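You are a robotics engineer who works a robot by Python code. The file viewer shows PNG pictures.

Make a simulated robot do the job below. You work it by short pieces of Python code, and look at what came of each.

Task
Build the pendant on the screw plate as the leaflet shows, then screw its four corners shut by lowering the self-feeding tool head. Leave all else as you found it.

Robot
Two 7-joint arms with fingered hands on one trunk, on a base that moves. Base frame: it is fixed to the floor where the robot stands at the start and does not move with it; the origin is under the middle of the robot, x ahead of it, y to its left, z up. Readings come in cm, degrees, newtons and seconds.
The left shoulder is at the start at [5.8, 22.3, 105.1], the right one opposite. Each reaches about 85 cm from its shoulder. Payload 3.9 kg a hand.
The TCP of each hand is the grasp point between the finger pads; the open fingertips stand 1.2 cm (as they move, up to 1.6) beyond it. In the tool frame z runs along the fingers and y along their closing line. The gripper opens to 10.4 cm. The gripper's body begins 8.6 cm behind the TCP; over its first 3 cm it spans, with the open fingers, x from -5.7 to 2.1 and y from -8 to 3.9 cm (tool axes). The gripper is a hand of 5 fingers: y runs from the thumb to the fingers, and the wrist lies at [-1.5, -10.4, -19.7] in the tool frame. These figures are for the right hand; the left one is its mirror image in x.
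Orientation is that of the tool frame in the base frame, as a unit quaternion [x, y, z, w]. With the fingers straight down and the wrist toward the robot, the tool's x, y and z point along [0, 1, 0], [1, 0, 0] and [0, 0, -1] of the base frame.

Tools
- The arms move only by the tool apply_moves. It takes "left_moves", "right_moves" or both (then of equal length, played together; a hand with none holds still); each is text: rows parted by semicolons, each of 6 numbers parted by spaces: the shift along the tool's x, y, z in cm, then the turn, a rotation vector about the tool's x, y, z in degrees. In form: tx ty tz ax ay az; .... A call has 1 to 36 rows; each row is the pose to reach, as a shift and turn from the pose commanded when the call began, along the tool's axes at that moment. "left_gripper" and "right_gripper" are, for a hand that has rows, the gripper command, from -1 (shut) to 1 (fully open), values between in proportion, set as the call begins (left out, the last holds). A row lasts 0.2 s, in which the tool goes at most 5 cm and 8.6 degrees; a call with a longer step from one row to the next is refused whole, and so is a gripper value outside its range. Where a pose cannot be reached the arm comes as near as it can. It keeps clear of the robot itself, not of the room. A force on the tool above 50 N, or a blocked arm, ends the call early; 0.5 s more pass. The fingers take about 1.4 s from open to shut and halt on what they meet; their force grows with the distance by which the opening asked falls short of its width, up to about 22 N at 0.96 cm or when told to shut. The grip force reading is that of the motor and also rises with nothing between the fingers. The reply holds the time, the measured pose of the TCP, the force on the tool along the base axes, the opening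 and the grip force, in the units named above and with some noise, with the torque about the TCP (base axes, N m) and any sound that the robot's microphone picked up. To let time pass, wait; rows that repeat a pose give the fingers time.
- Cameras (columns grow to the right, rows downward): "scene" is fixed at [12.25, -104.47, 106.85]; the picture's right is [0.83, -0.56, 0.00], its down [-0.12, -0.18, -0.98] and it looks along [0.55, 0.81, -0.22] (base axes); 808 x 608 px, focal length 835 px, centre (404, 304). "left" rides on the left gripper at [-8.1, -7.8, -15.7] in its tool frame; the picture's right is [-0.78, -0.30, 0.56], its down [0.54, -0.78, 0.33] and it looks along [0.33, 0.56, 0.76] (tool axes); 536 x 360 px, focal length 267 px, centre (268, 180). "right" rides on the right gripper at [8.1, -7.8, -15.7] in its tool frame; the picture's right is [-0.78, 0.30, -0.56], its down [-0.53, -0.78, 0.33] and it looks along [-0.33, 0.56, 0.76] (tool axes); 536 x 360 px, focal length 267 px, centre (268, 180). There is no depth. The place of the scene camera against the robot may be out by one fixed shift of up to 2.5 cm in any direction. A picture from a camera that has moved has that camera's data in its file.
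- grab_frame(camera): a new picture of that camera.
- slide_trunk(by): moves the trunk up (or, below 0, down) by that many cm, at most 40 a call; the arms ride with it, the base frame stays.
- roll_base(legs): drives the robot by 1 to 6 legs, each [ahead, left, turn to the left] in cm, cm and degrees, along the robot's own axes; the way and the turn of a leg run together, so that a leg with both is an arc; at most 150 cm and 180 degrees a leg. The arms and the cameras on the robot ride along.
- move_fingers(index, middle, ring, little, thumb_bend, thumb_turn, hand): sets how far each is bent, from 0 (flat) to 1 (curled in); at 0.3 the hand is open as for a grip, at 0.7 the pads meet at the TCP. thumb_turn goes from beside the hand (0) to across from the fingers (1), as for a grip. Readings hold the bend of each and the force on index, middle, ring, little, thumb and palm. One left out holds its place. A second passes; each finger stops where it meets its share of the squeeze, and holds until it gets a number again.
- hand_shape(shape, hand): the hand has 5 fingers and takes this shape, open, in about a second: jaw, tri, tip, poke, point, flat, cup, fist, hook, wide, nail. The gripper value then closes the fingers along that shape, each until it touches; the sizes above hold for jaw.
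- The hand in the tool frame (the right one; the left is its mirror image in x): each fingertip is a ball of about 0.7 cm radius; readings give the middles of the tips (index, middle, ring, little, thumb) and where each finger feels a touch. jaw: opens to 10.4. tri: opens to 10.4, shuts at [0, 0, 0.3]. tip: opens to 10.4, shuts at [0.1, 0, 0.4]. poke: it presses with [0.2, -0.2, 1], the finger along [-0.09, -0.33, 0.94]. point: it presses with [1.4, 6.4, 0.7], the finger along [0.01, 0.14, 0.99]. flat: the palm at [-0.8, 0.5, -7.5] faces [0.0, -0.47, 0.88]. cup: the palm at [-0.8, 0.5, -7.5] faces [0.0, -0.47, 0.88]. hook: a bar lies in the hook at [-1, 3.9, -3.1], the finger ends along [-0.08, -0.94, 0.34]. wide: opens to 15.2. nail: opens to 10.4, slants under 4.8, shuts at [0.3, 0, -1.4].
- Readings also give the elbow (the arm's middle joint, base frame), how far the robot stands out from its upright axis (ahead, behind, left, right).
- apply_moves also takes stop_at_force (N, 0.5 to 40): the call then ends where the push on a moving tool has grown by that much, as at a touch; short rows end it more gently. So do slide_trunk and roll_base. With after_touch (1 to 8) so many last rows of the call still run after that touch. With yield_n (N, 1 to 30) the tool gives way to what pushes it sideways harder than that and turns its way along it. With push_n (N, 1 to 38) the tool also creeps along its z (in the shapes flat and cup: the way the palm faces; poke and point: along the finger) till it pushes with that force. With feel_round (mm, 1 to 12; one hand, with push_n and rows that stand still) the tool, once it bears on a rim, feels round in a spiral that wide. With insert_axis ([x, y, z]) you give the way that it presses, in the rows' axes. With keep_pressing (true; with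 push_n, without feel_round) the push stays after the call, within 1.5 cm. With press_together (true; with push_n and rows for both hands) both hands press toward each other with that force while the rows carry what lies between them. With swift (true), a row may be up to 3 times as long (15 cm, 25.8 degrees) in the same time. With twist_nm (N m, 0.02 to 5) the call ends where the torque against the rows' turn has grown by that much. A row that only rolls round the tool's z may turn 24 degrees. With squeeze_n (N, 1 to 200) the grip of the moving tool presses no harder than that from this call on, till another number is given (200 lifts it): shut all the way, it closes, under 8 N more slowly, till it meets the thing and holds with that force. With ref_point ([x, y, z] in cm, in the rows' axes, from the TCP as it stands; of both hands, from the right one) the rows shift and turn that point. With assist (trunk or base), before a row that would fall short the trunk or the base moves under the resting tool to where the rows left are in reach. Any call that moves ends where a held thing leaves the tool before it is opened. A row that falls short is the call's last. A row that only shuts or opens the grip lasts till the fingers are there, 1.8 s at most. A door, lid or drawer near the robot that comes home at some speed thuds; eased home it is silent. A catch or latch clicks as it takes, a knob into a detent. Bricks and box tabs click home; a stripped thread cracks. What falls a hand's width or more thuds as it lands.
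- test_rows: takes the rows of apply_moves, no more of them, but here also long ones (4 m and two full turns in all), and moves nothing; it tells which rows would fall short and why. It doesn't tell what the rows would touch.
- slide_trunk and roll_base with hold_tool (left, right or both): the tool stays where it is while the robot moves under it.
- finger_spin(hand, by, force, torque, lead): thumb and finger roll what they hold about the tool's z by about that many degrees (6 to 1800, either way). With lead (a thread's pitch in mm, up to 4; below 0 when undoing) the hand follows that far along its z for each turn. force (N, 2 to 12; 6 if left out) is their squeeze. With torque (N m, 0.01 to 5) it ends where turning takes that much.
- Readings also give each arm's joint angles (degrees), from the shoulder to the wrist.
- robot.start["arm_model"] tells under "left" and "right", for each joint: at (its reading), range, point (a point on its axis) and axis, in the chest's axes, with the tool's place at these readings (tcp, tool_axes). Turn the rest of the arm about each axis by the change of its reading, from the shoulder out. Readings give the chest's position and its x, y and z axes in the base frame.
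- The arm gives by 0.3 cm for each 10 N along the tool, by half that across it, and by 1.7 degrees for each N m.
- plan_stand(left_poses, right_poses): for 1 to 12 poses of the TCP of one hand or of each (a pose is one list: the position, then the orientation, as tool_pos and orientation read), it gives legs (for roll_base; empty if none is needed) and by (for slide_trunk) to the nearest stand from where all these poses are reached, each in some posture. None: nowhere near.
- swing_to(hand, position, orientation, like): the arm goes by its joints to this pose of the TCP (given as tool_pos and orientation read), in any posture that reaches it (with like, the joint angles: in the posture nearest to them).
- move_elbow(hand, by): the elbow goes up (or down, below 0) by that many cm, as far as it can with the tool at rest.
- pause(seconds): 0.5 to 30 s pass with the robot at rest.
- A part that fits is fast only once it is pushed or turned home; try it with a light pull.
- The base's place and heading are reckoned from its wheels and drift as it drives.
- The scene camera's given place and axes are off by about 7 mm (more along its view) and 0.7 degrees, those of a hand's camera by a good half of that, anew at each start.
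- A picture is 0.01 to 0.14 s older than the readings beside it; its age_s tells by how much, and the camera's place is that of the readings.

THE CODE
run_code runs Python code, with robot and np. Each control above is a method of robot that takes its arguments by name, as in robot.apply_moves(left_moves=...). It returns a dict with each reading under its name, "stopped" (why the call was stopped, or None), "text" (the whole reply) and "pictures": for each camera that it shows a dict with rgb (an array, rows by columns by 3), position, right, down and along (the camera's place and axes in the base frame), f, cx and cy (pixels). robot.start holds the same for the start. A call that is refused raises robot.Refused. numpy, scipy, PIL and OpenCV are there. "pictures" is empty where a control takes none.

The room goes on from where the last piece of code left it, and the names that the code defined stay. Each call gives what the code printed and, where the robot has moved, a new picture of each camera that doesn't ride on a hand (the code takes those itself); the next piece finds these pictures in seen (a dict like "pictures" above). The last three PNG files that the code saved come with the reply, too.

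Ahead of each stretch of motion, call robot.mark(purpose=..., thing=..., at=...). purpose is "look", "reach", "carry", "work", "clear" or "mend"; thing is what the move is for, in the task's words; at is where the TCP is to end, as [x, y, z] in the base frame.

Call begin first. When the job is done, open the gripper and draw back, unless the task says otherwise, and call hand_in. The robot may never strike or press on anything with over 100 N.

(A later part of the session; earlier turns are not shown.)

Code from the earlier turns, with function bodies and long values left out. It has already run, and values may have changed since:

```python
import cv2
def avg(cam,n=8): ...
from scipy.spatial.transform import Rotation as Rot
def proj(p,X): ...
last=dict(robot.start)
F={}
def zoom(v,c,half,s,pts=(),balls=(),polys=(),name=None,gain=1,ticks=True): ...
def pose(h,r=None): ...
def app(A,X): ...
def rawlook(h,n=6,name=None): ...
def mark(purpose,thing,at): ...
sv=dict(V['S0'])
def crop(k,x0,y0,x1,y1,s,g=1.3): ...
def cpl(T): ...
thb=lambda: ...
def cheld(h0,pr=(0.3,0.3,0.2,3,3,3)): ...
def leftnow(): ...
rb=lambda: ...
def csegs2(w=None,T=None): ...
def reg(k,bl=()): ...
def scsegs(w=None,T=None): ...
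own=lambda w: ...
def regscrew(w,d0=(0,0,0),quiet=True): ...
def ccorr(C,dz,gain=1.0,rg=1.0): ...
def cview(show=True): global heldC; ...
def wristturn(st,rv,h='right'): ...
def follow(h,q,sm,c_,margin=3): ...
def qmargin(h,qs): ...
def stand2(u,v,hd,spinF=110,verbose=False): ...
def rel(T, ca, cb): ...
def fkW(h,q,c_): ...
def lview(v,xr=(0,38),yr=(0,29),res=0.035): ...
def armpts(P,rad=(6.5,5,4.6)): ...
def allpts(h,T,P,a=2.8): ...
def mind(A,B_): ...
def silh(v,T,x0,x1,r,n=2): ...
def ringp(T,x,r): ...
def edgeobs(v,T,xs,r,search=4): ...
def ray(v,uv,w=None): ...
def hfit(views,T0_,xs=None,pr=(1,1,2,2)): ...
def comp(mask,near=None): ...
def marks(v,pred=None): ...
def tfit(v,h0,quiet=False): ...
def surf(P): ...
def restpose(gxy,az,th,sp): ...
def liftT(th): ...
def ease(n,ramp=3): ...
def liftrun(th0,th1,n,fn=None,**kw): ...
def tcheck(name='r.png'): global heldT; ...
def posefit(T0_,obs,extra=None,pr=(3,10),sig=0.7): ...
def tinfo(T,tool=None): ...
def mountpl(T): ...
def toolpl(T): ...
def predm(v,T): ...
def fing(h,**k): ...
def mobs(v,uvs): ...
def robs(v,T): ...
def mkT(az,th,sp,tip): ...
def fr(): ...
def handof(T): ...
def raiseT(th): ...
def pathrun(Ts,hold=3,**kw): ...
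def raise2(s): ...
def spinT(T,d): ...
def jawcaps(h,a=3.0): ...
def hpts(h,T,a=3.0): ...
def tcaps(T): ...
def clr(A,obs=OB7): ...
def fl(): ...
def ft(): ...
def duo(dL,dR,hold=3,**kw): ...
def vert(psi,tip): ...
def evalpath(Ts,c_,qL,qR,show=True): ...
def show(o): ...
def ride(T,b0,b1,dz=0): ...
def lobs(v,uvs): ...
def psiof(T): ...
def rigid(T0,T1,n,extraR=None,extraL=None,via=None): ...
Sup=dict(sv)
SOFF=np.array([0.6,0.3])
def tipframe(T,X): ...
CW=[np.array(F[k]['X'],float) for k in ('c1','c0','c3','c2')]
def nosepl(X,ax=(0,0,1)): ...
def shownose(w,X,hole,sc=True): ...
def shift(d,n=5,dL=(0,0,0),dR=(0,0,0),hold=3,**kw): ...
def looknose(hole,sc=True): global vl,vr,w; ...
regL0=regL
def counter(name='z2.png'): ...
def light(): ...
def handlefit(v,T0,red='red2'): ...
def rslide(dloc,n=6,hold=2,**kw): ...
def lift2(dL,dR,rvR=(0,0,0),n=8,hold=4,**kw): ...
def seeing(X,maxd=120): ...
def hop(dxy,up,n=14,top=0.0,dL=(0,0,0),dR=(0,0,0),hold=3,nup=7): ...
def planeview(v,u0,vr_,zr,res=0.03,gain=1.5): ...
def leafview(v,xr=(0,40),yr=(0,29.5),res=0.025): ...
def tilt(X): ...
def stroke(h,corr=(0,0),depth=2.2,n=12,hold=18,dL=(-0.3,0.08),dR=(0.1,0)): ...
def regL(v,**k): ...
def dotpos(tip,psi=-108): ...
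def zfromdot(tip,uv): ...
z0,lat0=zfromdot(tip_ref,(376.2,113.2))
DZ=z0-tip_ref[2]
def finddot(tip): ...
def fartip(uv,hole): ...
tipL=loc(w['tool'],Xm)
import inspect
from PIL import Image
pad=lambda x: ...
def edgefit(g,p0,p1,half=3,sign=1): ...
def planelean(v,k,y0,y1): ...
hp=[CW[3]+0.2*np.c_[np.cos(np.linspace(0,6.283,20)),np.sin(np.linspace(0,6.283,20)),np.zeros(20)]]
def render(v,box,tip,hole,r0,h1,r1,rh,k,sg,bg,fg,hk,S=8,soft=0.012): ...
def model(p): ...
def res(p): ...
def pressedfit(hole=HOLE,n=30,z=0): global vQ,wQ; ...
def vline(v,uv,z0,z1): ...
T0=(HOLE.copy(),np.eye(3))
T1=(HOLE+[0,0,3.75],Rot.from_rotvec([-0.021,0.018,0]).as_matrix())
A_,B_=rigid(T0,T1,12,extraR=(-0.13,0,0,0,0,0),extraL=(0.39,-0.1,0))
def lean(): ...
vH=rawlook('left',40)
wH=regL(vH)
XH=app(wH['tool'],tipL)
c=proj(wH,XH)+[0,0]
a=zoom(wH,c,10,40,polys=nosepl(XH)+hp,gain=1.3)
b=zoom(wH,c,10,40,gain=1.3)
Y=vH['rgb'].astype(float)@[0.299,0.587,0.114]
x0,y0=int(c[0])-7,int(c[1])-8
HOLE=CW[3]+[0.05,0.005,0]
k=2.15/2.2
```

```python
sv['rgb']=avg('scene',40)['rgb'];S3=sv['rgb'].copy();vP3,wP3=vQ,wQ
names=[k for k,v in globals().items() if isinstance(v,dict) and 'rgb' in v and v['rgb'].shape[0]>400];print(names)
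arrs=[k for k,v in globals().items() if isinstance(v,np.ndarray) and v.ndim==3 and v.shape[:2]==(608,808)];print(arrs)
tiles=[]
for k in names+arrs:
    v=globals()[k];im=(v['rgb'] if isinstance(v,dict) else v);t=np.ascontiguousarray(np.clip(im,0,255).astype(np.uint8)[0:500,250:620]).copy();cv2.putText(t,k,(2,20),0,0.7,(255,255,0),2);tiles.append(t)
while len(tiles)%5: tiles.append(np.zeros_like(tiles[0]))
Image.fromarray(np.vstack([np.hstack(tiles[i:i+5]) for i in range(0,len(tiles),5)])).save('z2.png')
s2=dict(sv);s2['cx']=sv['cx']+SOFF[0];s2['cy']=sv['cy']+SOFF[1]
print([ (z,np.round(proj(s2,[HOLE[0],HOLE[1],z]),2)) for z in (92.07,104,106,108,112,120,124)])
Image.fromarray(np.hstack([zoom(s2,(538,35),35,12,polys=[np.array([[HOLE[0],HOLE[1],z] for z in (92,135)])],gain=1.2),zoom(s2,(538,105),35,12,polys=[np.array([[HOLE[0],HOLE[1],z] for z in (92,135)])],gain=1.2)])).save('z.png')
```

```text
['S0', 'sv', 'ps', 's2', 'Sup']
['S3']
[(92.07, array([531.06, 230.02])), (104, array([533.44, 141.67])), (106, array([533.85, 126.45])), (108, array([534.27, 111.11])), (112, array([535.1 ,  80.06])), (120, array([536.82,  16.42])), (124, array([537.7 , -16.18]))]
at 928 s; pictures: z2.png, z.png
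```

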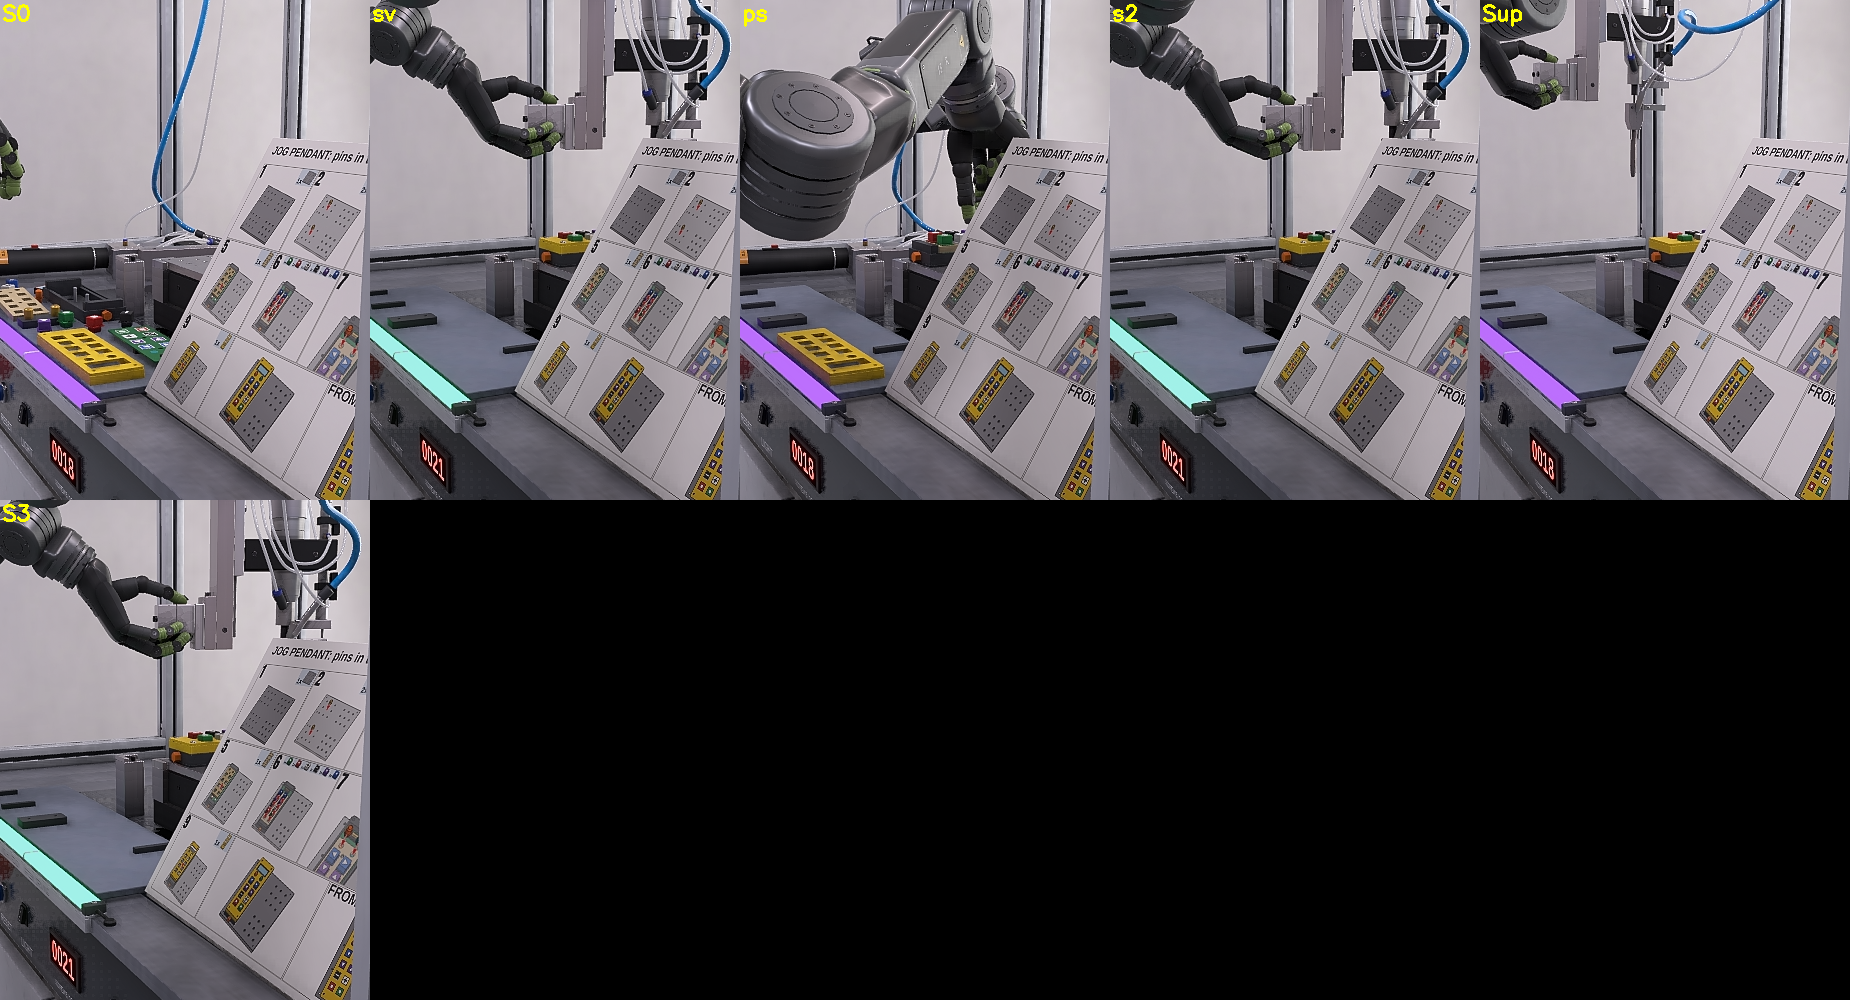

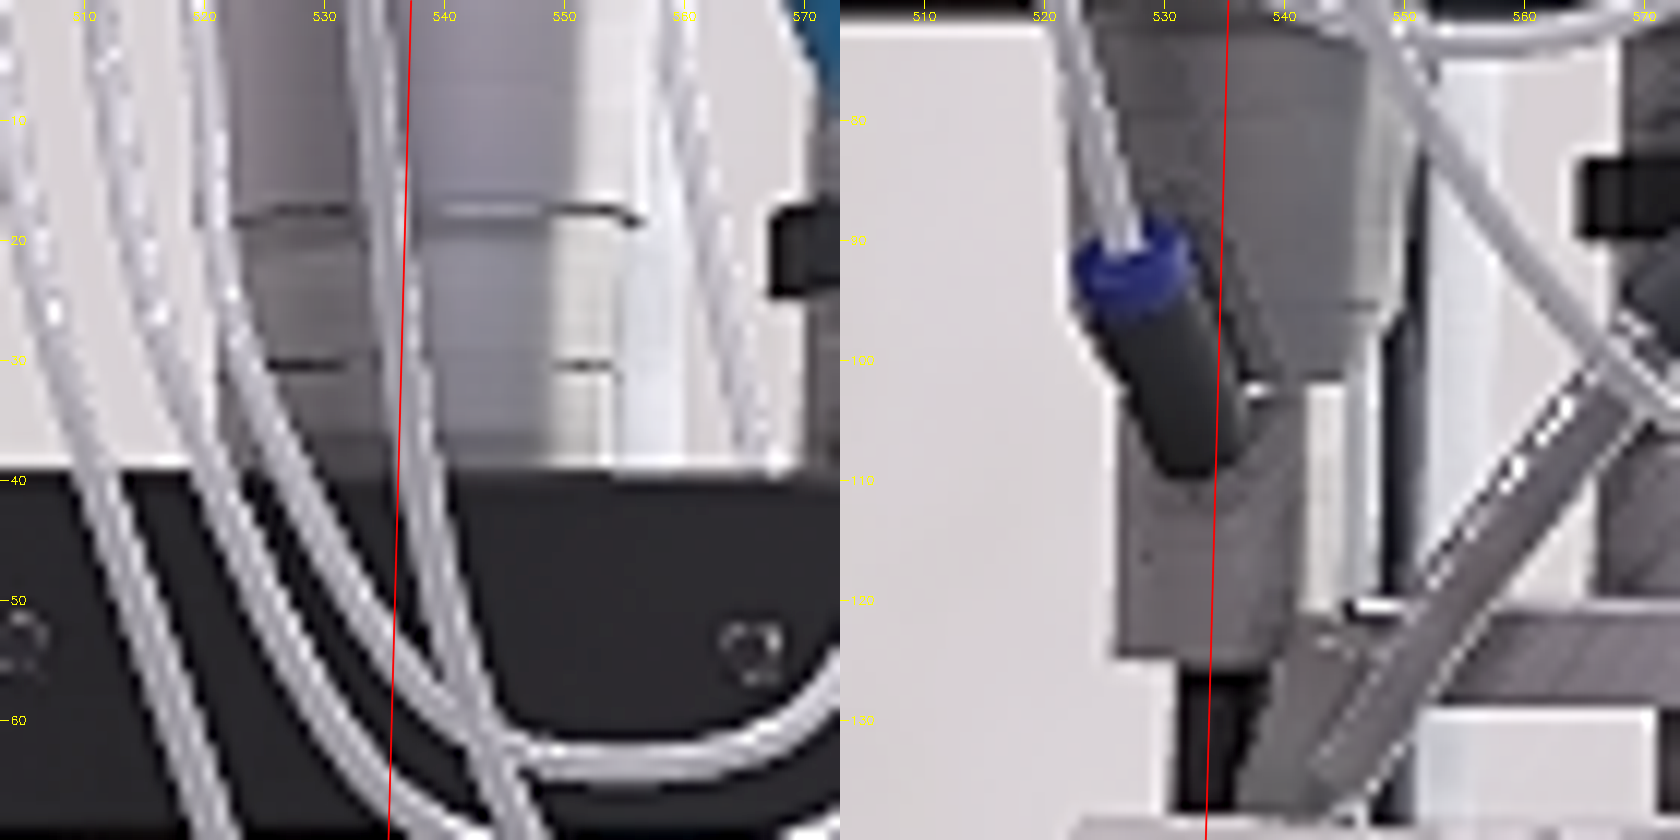

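```python
a=zoom(Sup,(403,150),35,12,gain=1.3);b=zoom(Sup,(403,80),35,12,gain=1.3)
Image.fromarray(np.hstack([a,b])).save('z.png')
print({k:(np.round(v,3) if k!='rgb' and k!='tool' else None) for k,v in sv.items()})
print({k:np.round(v['X'],2) for k,v in F.items()})
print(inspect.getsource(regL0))
Image.fromarray(crop(sv,400,215,500,285,14,g=1.3)).save('z2.png')
```

```text
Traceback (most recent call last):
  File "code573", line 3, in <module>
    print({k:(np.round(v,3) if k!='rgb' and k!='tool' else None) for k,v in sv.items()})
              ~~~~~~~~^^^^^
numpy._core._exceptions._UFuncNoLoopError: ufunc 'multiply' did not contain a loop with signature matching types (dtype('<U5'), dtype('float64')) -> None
at 928 s; pictures: z.png
```

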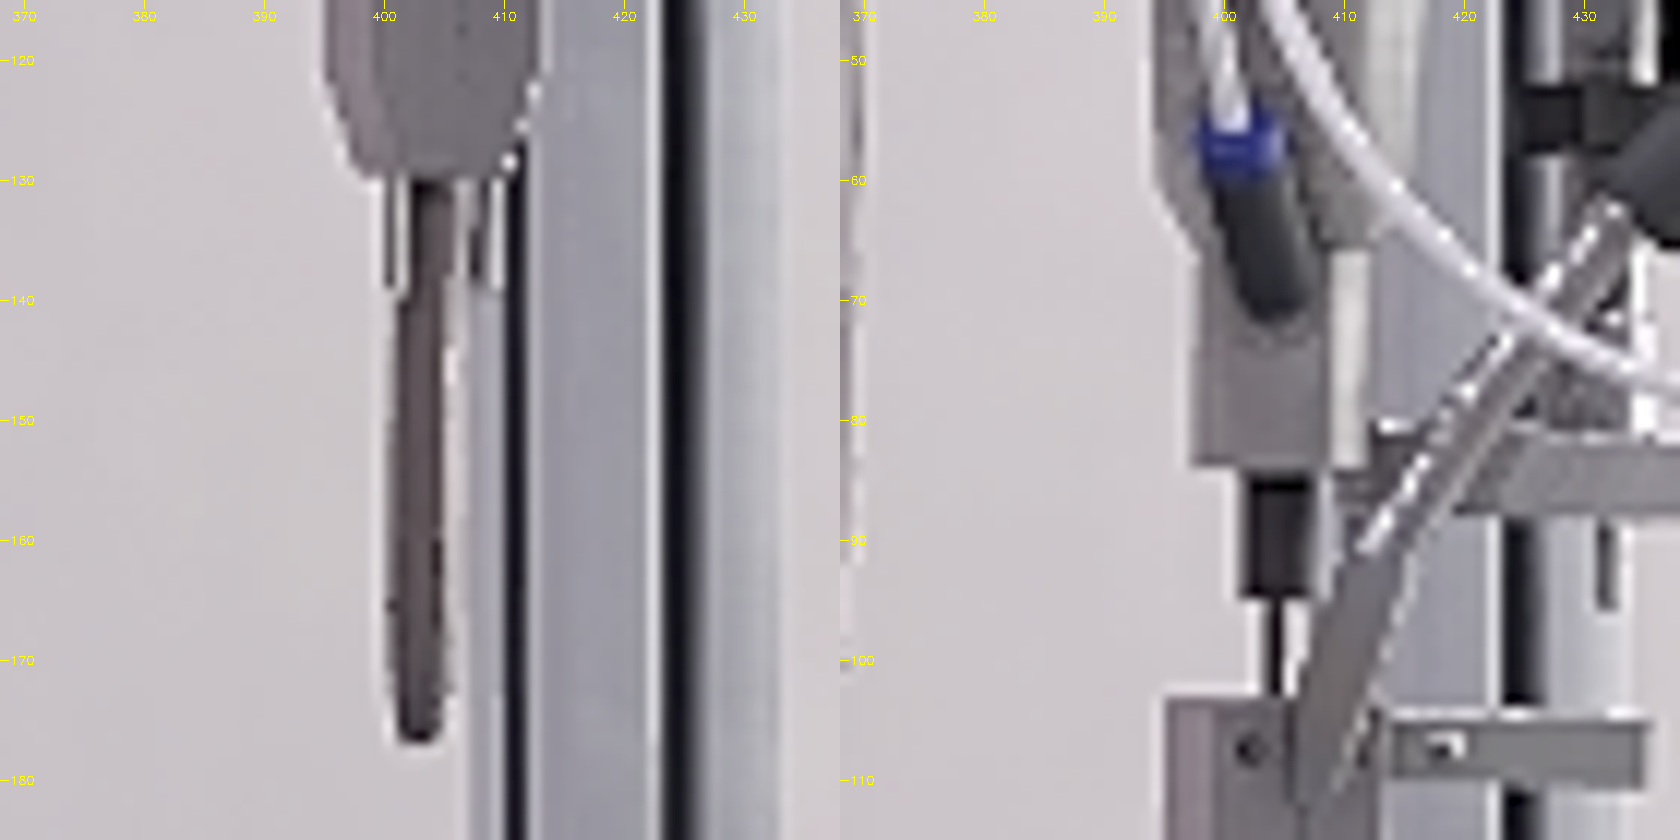

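```python
def reland(corr,up=2.15,extra=0.5,hold=5):
    a0,b0=pose('left'),pose('right');k=up/2.2;dL=np.array([0.3*k,-0.08*k,0]);dR=np.array([-0.1*k,0,0]);A_=[];B_=[]
    for s in ease(9):
        z=(up+extra)*s;f=min(1,z/up);c=np.r_[np.array(corr)*np.clip((z-up-0.2)/(extra-0.2),0,1)*0.7,z];A_.append((a0[0]+c+dL*f,a0[1]));B_.append((b0[0]+c+dR*f,b0[1]))
    for s in ease(5):
        c=np.r_[np.array(corr),up+extra*(1-s)];A_.append((a0[0]+c+dL,a0[1]));B_.append((b0[0]+c+dR,b0[1]))
    return duo(A_,B_,hold=hold)
def push(d=2.15,hold=14):
    k=d/2.2;r=shift([0,0,-d],n=10,dL=np.array([-0.3*k,0.08*k,0]),dR=np.array([0.1*k,0,0]),hold=hold);ft();q=pressedfit(HOLE)
    sv['rgb']=avg('scene',4)['rgb'];Image.fromarray(crop(sv,290,410,345,500,6,g=1)).save('z2.png');return r
mark('mend','tool head: re-centre on the fourth corner',(81.55,-2.3,109.5))
r=reland((-0.13,0.08));ft();q=pressedfit(HOLE)
```

```text
L [ 81.75  -2.27 109.39] F [ -6.7   1.7 -21.9] T [ 0.29  0.24 -0.08] ff [18.3, 19.4, 3.3, 0.0, 14.1, 0.0] q [  67   21  -71   94   29  -65 -128] elb [ 45.  27. 115.]
R [ 97.09  -1.84 137.11] F [ 6.9 -1.6 -9.1] T [ 0.66 -0.53  0.37] ff [2.5, 6.8, 9.0, 11.6, 0.4, 12.6] q [ 82   4 -32  43  56 -29  70] elb [ 54. -28. 124.]
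  sum F [  0.3   0.1 -31. ] t 931.5 L tips y [3.05, 3.09, 3.2, 1.82, -1.34] L touch [[-0.59, 2.72, 0.46], [1.26, 2.85, 0.68], [2.75, 2.72, -0.03], None, [0.05, -0.92, 0.14]]
pre (4, (0, 0)) reg [-0.05  0.08  0.04 -0.04 -0.14 -0.11] [('pa', 0.1), ('pe', 0.1), ('pf', 0.1), ('pc', 0.0), ('w1', 0.1)]
tip-hole [(np.float64(48.0), array([0.05, 0.08])), (np.float64(48.0), array([0.05, 0.08])), (np.float64(48.0), array([0.05, 0.08]))] pred [0.12 0.13 0.03]
at 932 s; pictures: scene, z.png
```

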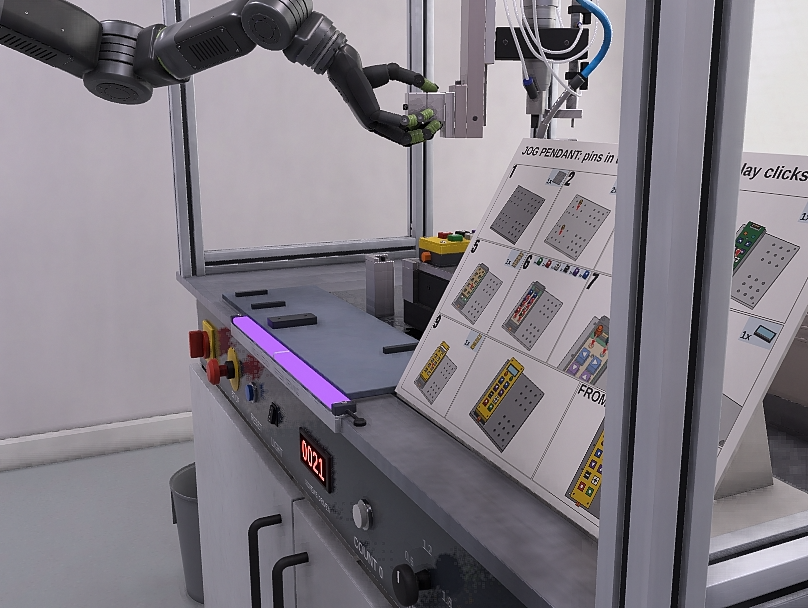

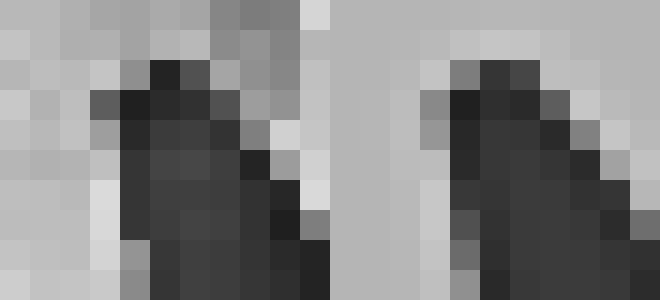

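```python
def nudge(corr,up=0.4,hold=4):
    a0,b0=pose('left'),pose('right');D=[np.r_[0,0,up*.6],np.r_[np.array(corr)*.5,up],np.r_[corr,up],np.r_[corr,up*.7],np.r_[corr,up*.3],np.r_[corr,0]]
    return duo([(a0[0]+d,a0[1]) for d in D],[(b0[0]+d,b0[1]) for d in D],hold=hold)
r=nudge((-0.17,-0.01));ft();q=pressedfit(HOLE);print(last['right_bend'],last['right_touch'])
```

```text
L [ 81.54  -2.19 109.28] F [ -6.5   1.8 -21.3] T [ 0.26  0.31 -0.09] ff [18.0, 19.9, 3.2, 0.0, 14.6, 0.1] q [  66   21  -71   94   28  -65 -127] elb [ 45.  28. 115.]
R [ 97.03  -1.73 137.15] F [ 6.3 -1.1 -8.9] T [ 0.69 -0.55  0.36] ff [2.5, 6.8, 8.8, 11.1, 0.3, 12.3] q [ 82   4 -32  43  55 -29  71] elb [ 54. -28. 124.]
  sum F [ -0.2   0.7 -30.2] t 933.6 L tips y [3.05, 3.09, 3.2, 1.82, -1.34] L touch [[-0.62, 2.7, 0.5], [1.37, 2.85, 0.79], [2.78, 2.77, 0.0], None, [-0.08, -0.89, 0.05]]
pre (4, (0, 0)) reg [ 0.04  0.05  0.05 -0.14 -0.22 -0.  ] [('pa', 0.1), ('pe', 0.1), ('pf', 0.1), ('pc', 0.1), ('w1', 0.5)]
tip-hole [(np.float64(53.9), array([-0.17,  0.07])), (np.float64(53.9), array([-0.17,  0.07])), (np.float64(53.9), array([-0.17,  0.07]))] pred [-0.1   0.14  0.06]
[0.92, 0.91, 0.92, 0.79, 0.98, 1.0] [[0.55, -1.51, -4.61], [-1.0, -1.53, -4.48], [-2.29, -2.09, -4.67], [-4.6, 1.18, -5.94], [0.28, -2.35, -7.19]]
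at 934 s; pictures: scene, z.png
```

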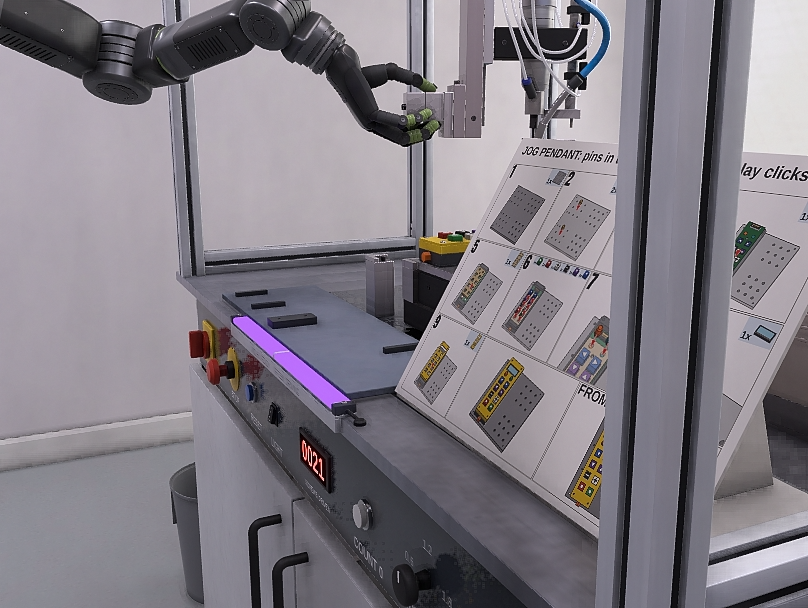

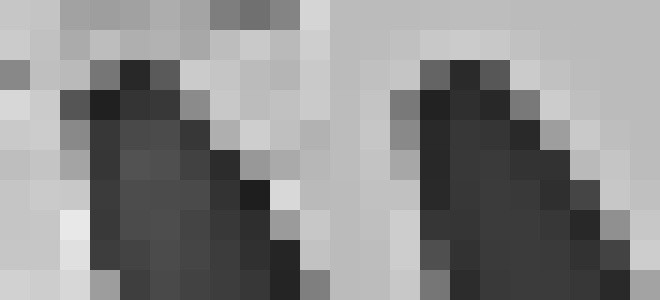

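```python
mark('work','tool head: fourth corner screw',(81.3,-2.2,107.8))
r=push()
vr=rawlook('right',6);print(marks(vr));Image.fromarray(cv2.resize((255*(vr['rgb']/255.)**0.6).astype(np.uint8),None,fx=2,fy=2,interpolation=cv2.INTER_CUBIC)).save('r.png')
```

```text
L [ 81.31  -2.16 107.8 ] F [ -5.1   1.9 -13.7] T [ 0.19  0.21 -0.05] ff [15.6, 16.5, 2.6, 0.1, 16.8, 0.0] q [  65   21  -72   93   26  -63 -127] elb [ 45.  27. 114.]
R [ 96.81  -1.73 135.46] F [ 3.7 -0.2  0.4] T [ 0.24 -0.34  0.21] ff [2.3, 6.9, 9.7, 10.5, 0.7, 12.6] q [ 80   5 -32  45  54 -28  71] elb [ 54. -28. 123.]
  sum F [ -1.4   1.7 -13.3] t 938.5 L tips y [2.94, 3.03, 3.2, 1.82, -1.52] L touch [[-0.57, 2.67, 0.48], [1.21, 2.69, 0.7], [2.75, 2.61, -0.02], None, [-0.01, -1.02, 0.08]]
pre (4, (0, 0)) reg [-0.02  0.18  0.09 -0.09 -0.22 -0.18] [('pa', 0.3), ('pe', 0.2), ('pf', 0.3), ('pc', 0.1), ('w1', 0.3)]
tip-hole [(np.float64(51.0), array([-0.19,  0.07])), (np.float64(51.0), array([-0.19,  0.07])), (np.float64(51.0), array([-0.19,  0.07]))] pred [-0.1   0.06 -1.37]
{'red': array([289.47,  88.22]), 'blue': array([410.61,  57.2 ]), 'lf': array([115.,  59.]), 'lr': array([42.83,  1.5 ])}
at 939 s; pictures: scene, z.png, z2.png, r.png
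```

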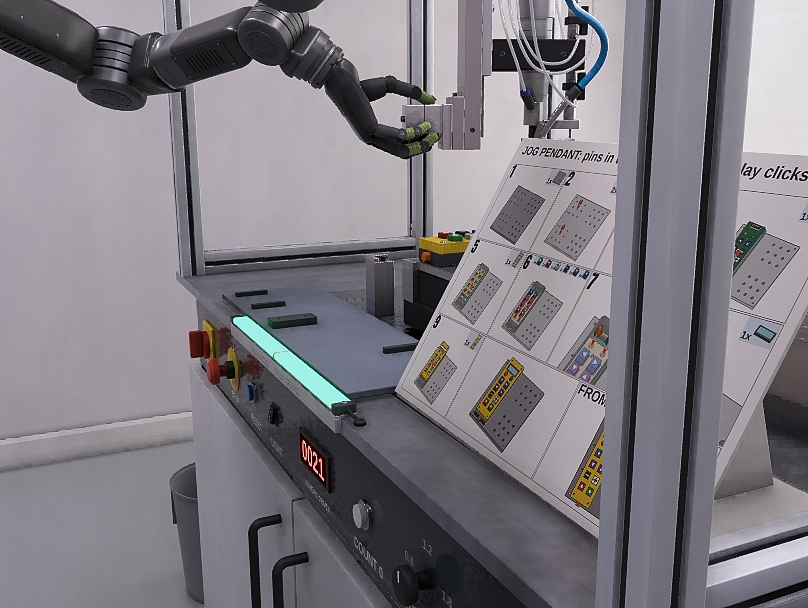

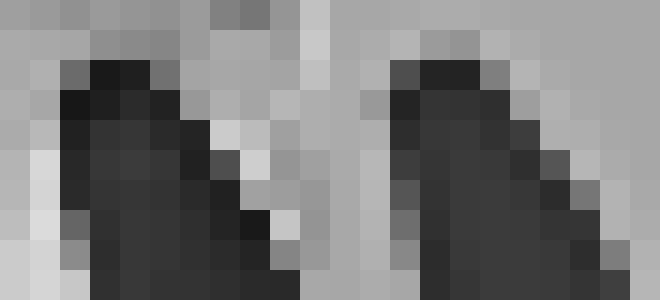

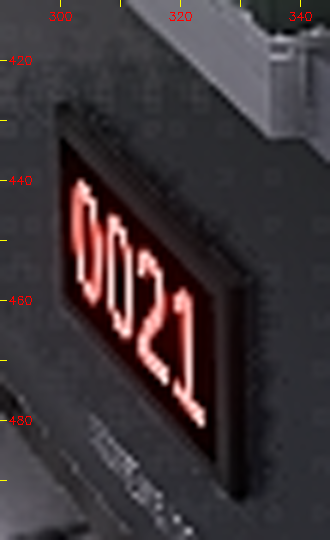

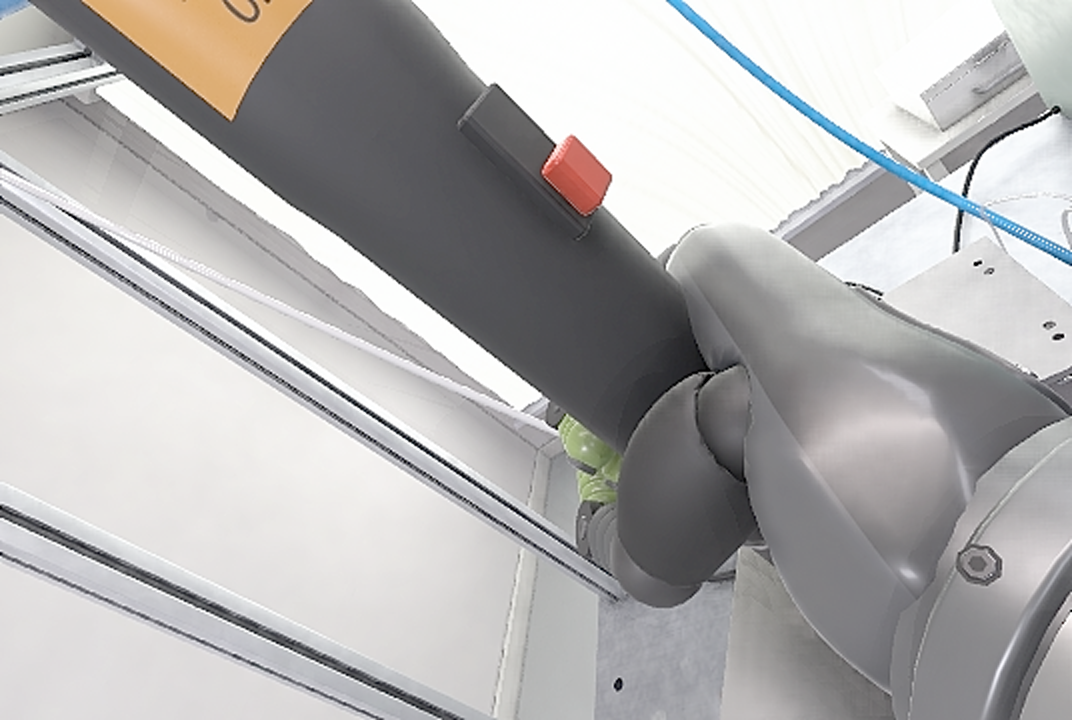

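```python
mark('mend','tool head: re-centre on the fourth corner',(81.6,-2.25,109.7))
r=shift([0.0,-0.03,2.65],n=8,dL=np.array([0.3,-0.08,0]),dR=np.array([-0.1,0,0]),hold=24);ft()
def hovermeas():
    global vH,wH,XH
    vH=rawlook('left',30);wH=regL(vH);sv['rgb']=avg('scene',10)['rgb'];XH=app(wH['tool'],tipL);print('pred tip-HOLE',np.round(XH-HOLE,3))
    dt=finddot(XH);z,lat=zfromdot(XH,dt);print('tip z by dot',round(z-DZ-HOLE[2],2),'lat',round(lat-lat0,2));lean()
    c=proj(wH,XH);Image.fromarray(np.hstack([zoom(wH,c,10,40,polys=nosepl(XH)+hp,gain=1.3),zoom(wH,c,10,40,gain=1.3)])).save('z.png')
hovermeas()
Image.fromarray(cv2.resize((255*(vH['rgb']/255.)**0.75).astype(np.uint8),None,fx=3,fy=3,interpolation=cv2.INTER_CUBIC)).save('l.png')
```

```text
L [ 81.48  -2.35 109.69] F [ -7.6   1.9 -24.6] T [ 0.32  0.34 -0.12] ff [19.1, 21.0, 3.6, 0.0, 13.3, 0.0] q [  67   21  -71   94   29  -66 -127] elb [ 46.  27. 115.]
R [ 97.06  -1.96 137.32] F [  7.5  -1.9 -10.5] T [ 0.74 -0.51  0.42] ff [2.4, 6.7, 8.8, 10.6, 0.4, 13.5] q [ 82   5 -34  44  56 -29  71] elb [ 54. -29. 124.]
  sum F [ -0.1  -0.1 -35.1] t 945.0 L tips y [3.1, 3.03, 3.2, 1.82, -1.44] L touch [[-0.61, 2.72, 0.43], [1.15, 2.75, 0.79], [2.75, 2.75, 0.01], None, [-0.11, -0.81, 0.13]]
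pre (4, (0, 0)) reg [-0.14  0.08 -0.   -0.05 -0.18 -0.04] [('pa', 0.1), ('pe', 0.1), ('pf', 0.1), ('pc', 0.1), ('w1', 0.2)]
pred tip-HOLE [-0.21  0.1   0.28]
tip z by dot 0.35 lat 0.11
0.0 0.13 | -0.01 0.14 | 0.8 0.14 | 0.86 0.14 | lean [ 0.65 -0.53]
at 945 s; pictures: scene, z.png, l.png
```

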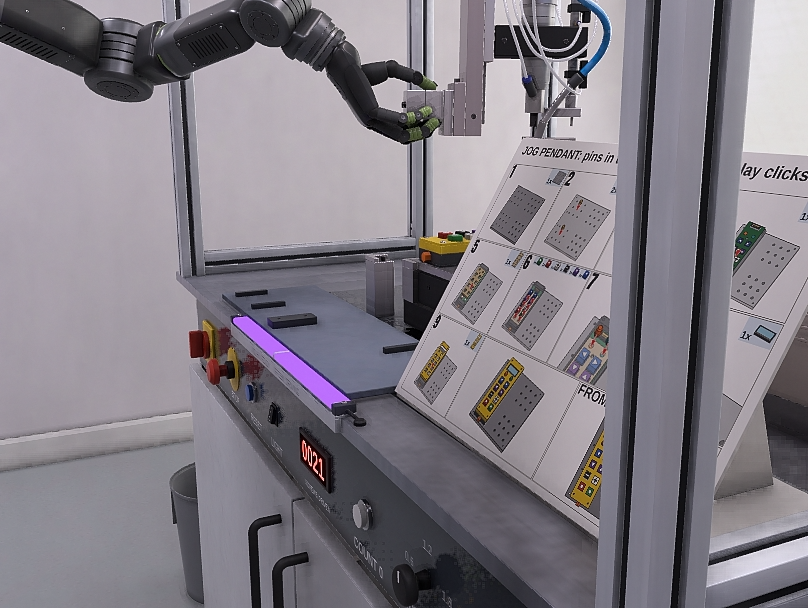

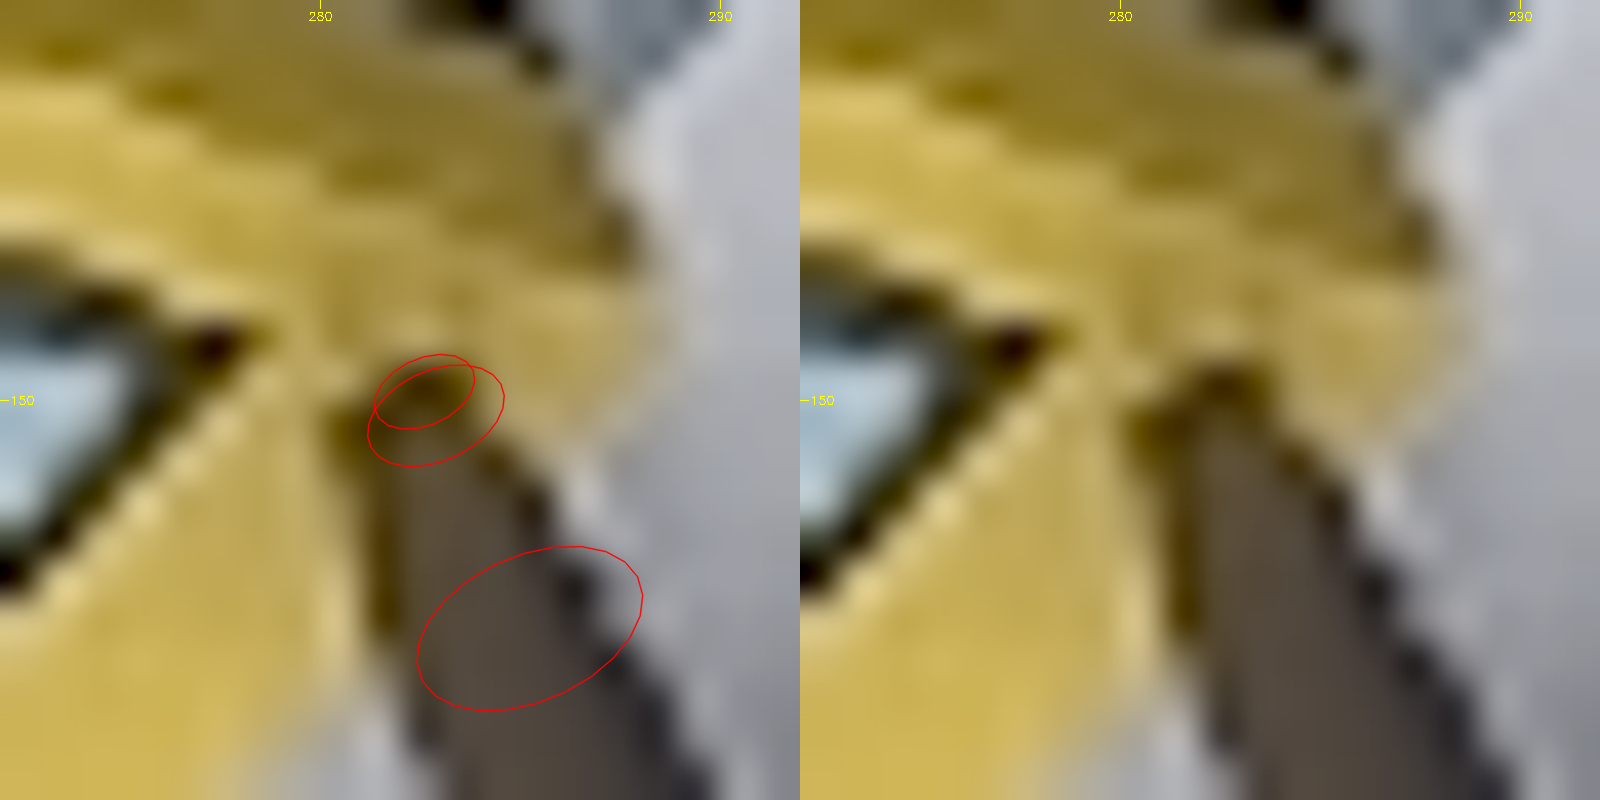

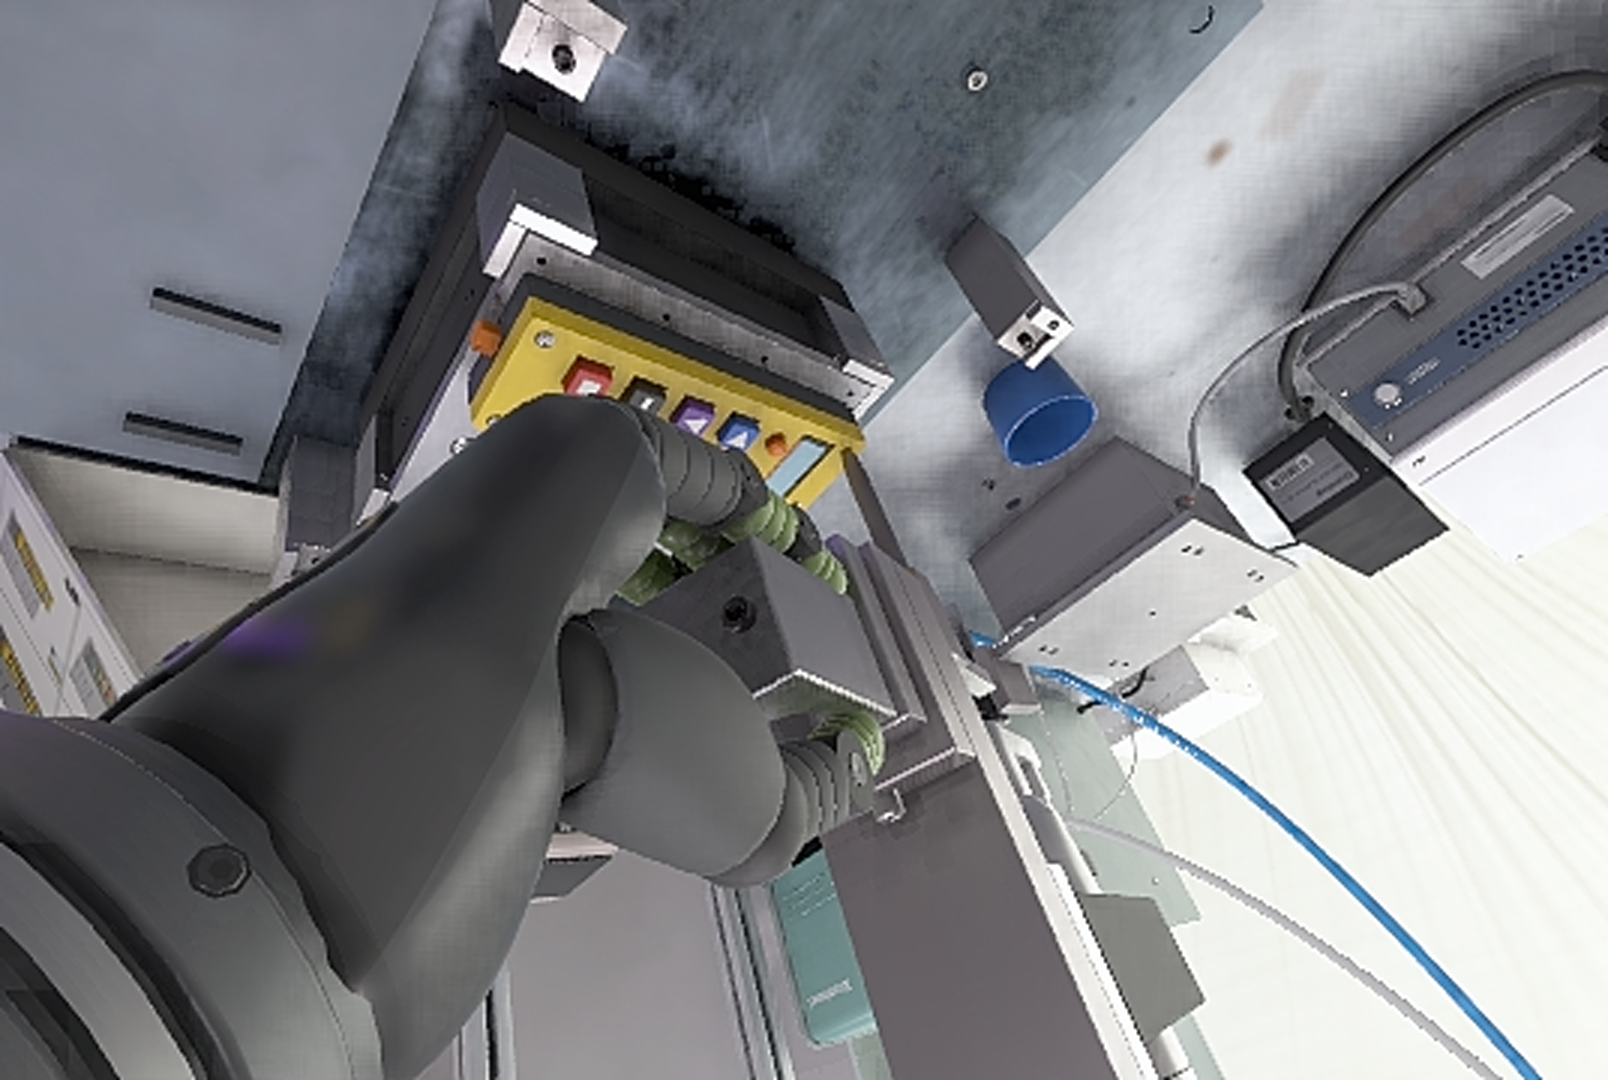

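```python
r=shift([0.18,-0.02,0],n=2,hold=4);ft();hovermeas()
```

```text
L [ 81.61  -2.36 109.66] F [ -7.3   2.1 -24.9] T [ 0.28  0.3  -0.11] ff [19.1, 20.8, 3.7, 0.1, 13.4, 0.0] q [  67   21  -71   94   29  -65 -128] elb [ 46.  27. 116.]
R [ 97.06  -1.95 137.37] F [  7.9  -2.3 -10.8] T [ 0.72 -0.55  0.45] ff [2.3, 6.6, 8.7, 11.1, 0.3, 13.1] q [ 82   5 -33  43  57 -29  70] elb [ 54. -28. 124.]
  sum F [  0.6  -0.2 -35.6] t 946.3 L tips y [3.1, 3.03, 3.2, 1.82, -1.44] L touch [[-0.6, 2.71, 0.47], [1.19, 2.75, 0.82], [2.86, 2.75, 0.04], None, [-0.02, -0.92, 0.01]]
pre (4, (0, 0)) reg [-0.15 -0.02  0.16  0.   -0.23 -0.1 ] [('pa', 0.2), ('pe', 0.2), ('pf', 0.1), ('pc', 0.1), ('w1', 0.1)]
pred tip-HOLE [-0.    0.07  0.27]
tip z by dot 0.34 lat 0.1
-0.11 0.13 | -0.11 0.15 | 0.64 0.15 | 0.52 0.12 | lean [ 0.39 -0.47]
at 946 s; pictures: scene, z.png
```

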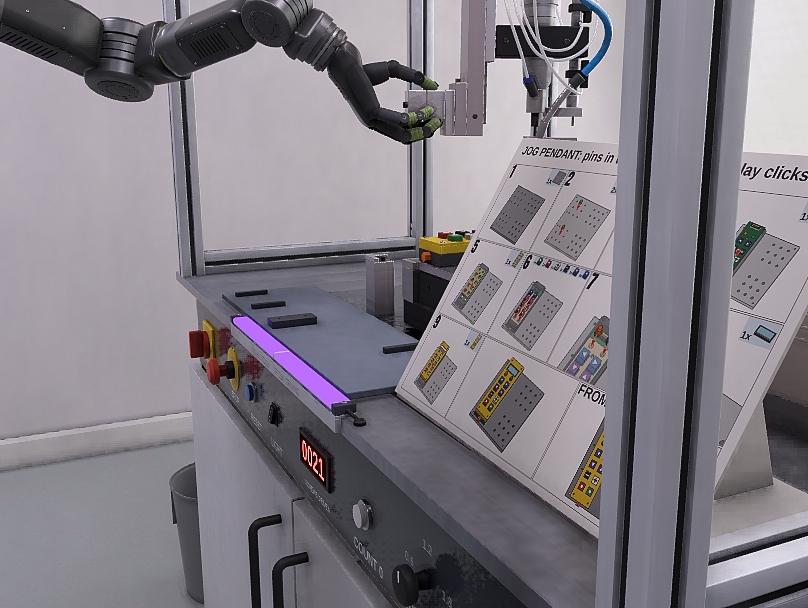

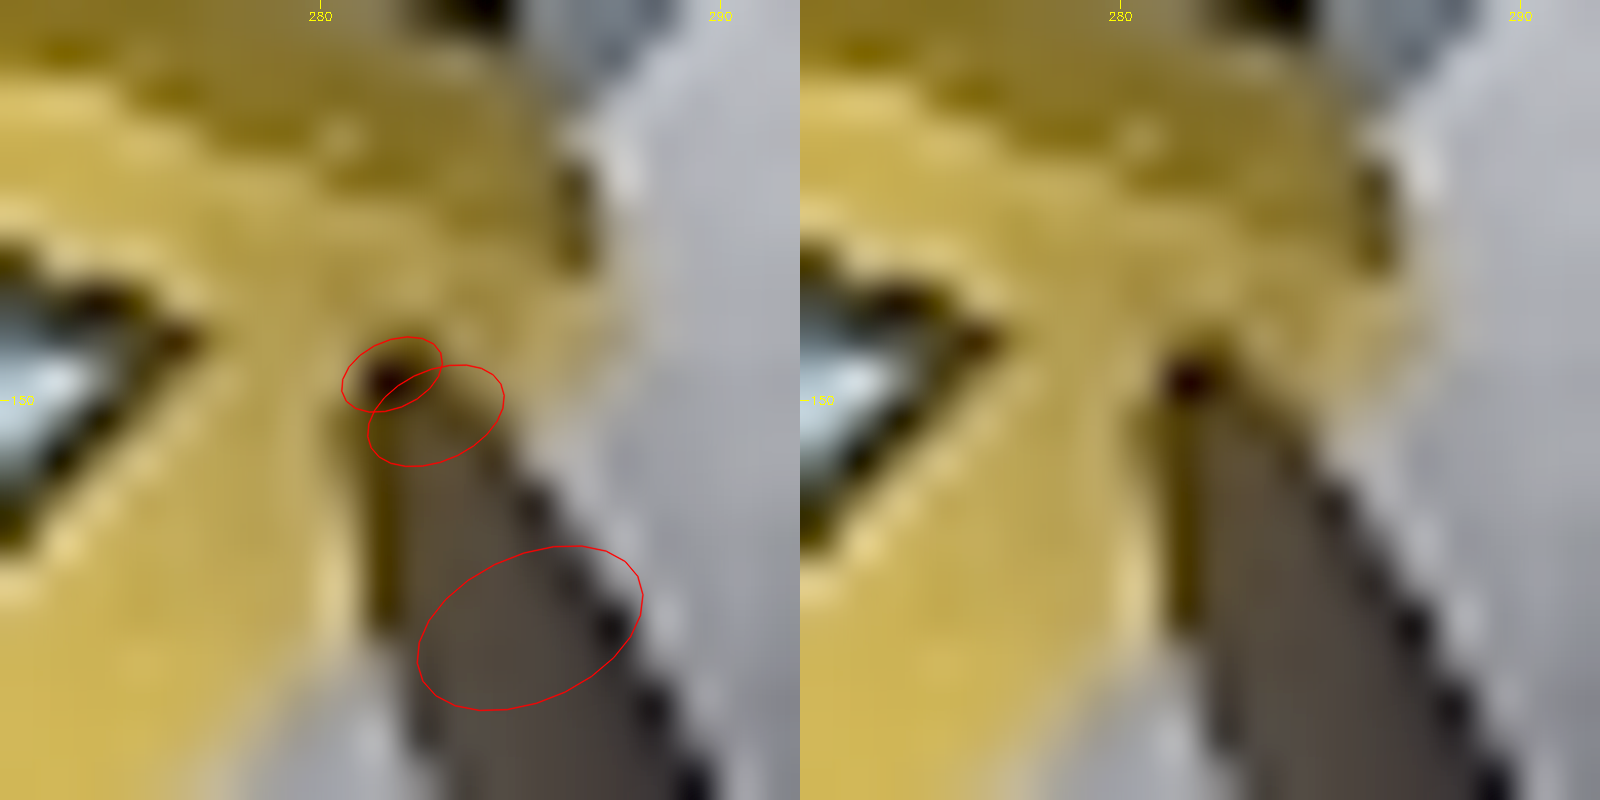

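```python
mark('work','tool head: fourth corner screw',(81.4,-2.3,107.7))
r=stroke(0.27,corr=(0,0),depth=2.3,hold=16);ft();q=pressedfit(HOLE)
sv['rgb']=avg('scene',4)['rgb'];Image.fromarray(crop(sv,290,410,345,500,6,g=1)).save('z2.png')
```

```text
L [ 81.51  -2.28 107.8 ] F [ -4.3   1.4 -14.6] T [ 0.23  0.23 -0.08] ff [15.9, 16.6, 2.7, 0.0, 16.4, 0.0] q [  65   21  -72   93   26  -62 -127] elb [ 45.  27. 114.]
R [ 96.94  -1.76 135.56] F [ 3.6 -0.3 -0. ] T [ 0.26 -0.3   0.18] ff [2.3, 6.9, 9.7, 10.5, 0.8, 12.7] q [ 80   5 -34  44  56 -28  70] elb [ 54. -28. 123.]
  sum F [ -0.7   1.1 -14.6] t 952.1 L tips y [2.92, 3.03, 3.2, 1.82, -1.47] L touch [[-0.63, 2.64, 0.5], [1.16, 2.73, 0.7], [2.83, 2.66, -0.02], None, [0.02, -0.97, 0.06]]
pre (3, (0.3, -0.3)) reg [-0.14  0.14  0.02 -0.02 -0.24  0.04] [('pe', 0.1), ('pf', 0.2), ('pc', 0.2), ('w1', 0.1)]
tip-hole [(np.float64(57.1), array([-0.02,  0.05])), (np.float64(57.1), array([-0.02,  0.05])), (np.float64(57.1), array([-0.02,  0.05]))] pred [ 0.26 -0.02 -1.5 ]
at 952 s; pictures: scene, z.png, z2.png
```

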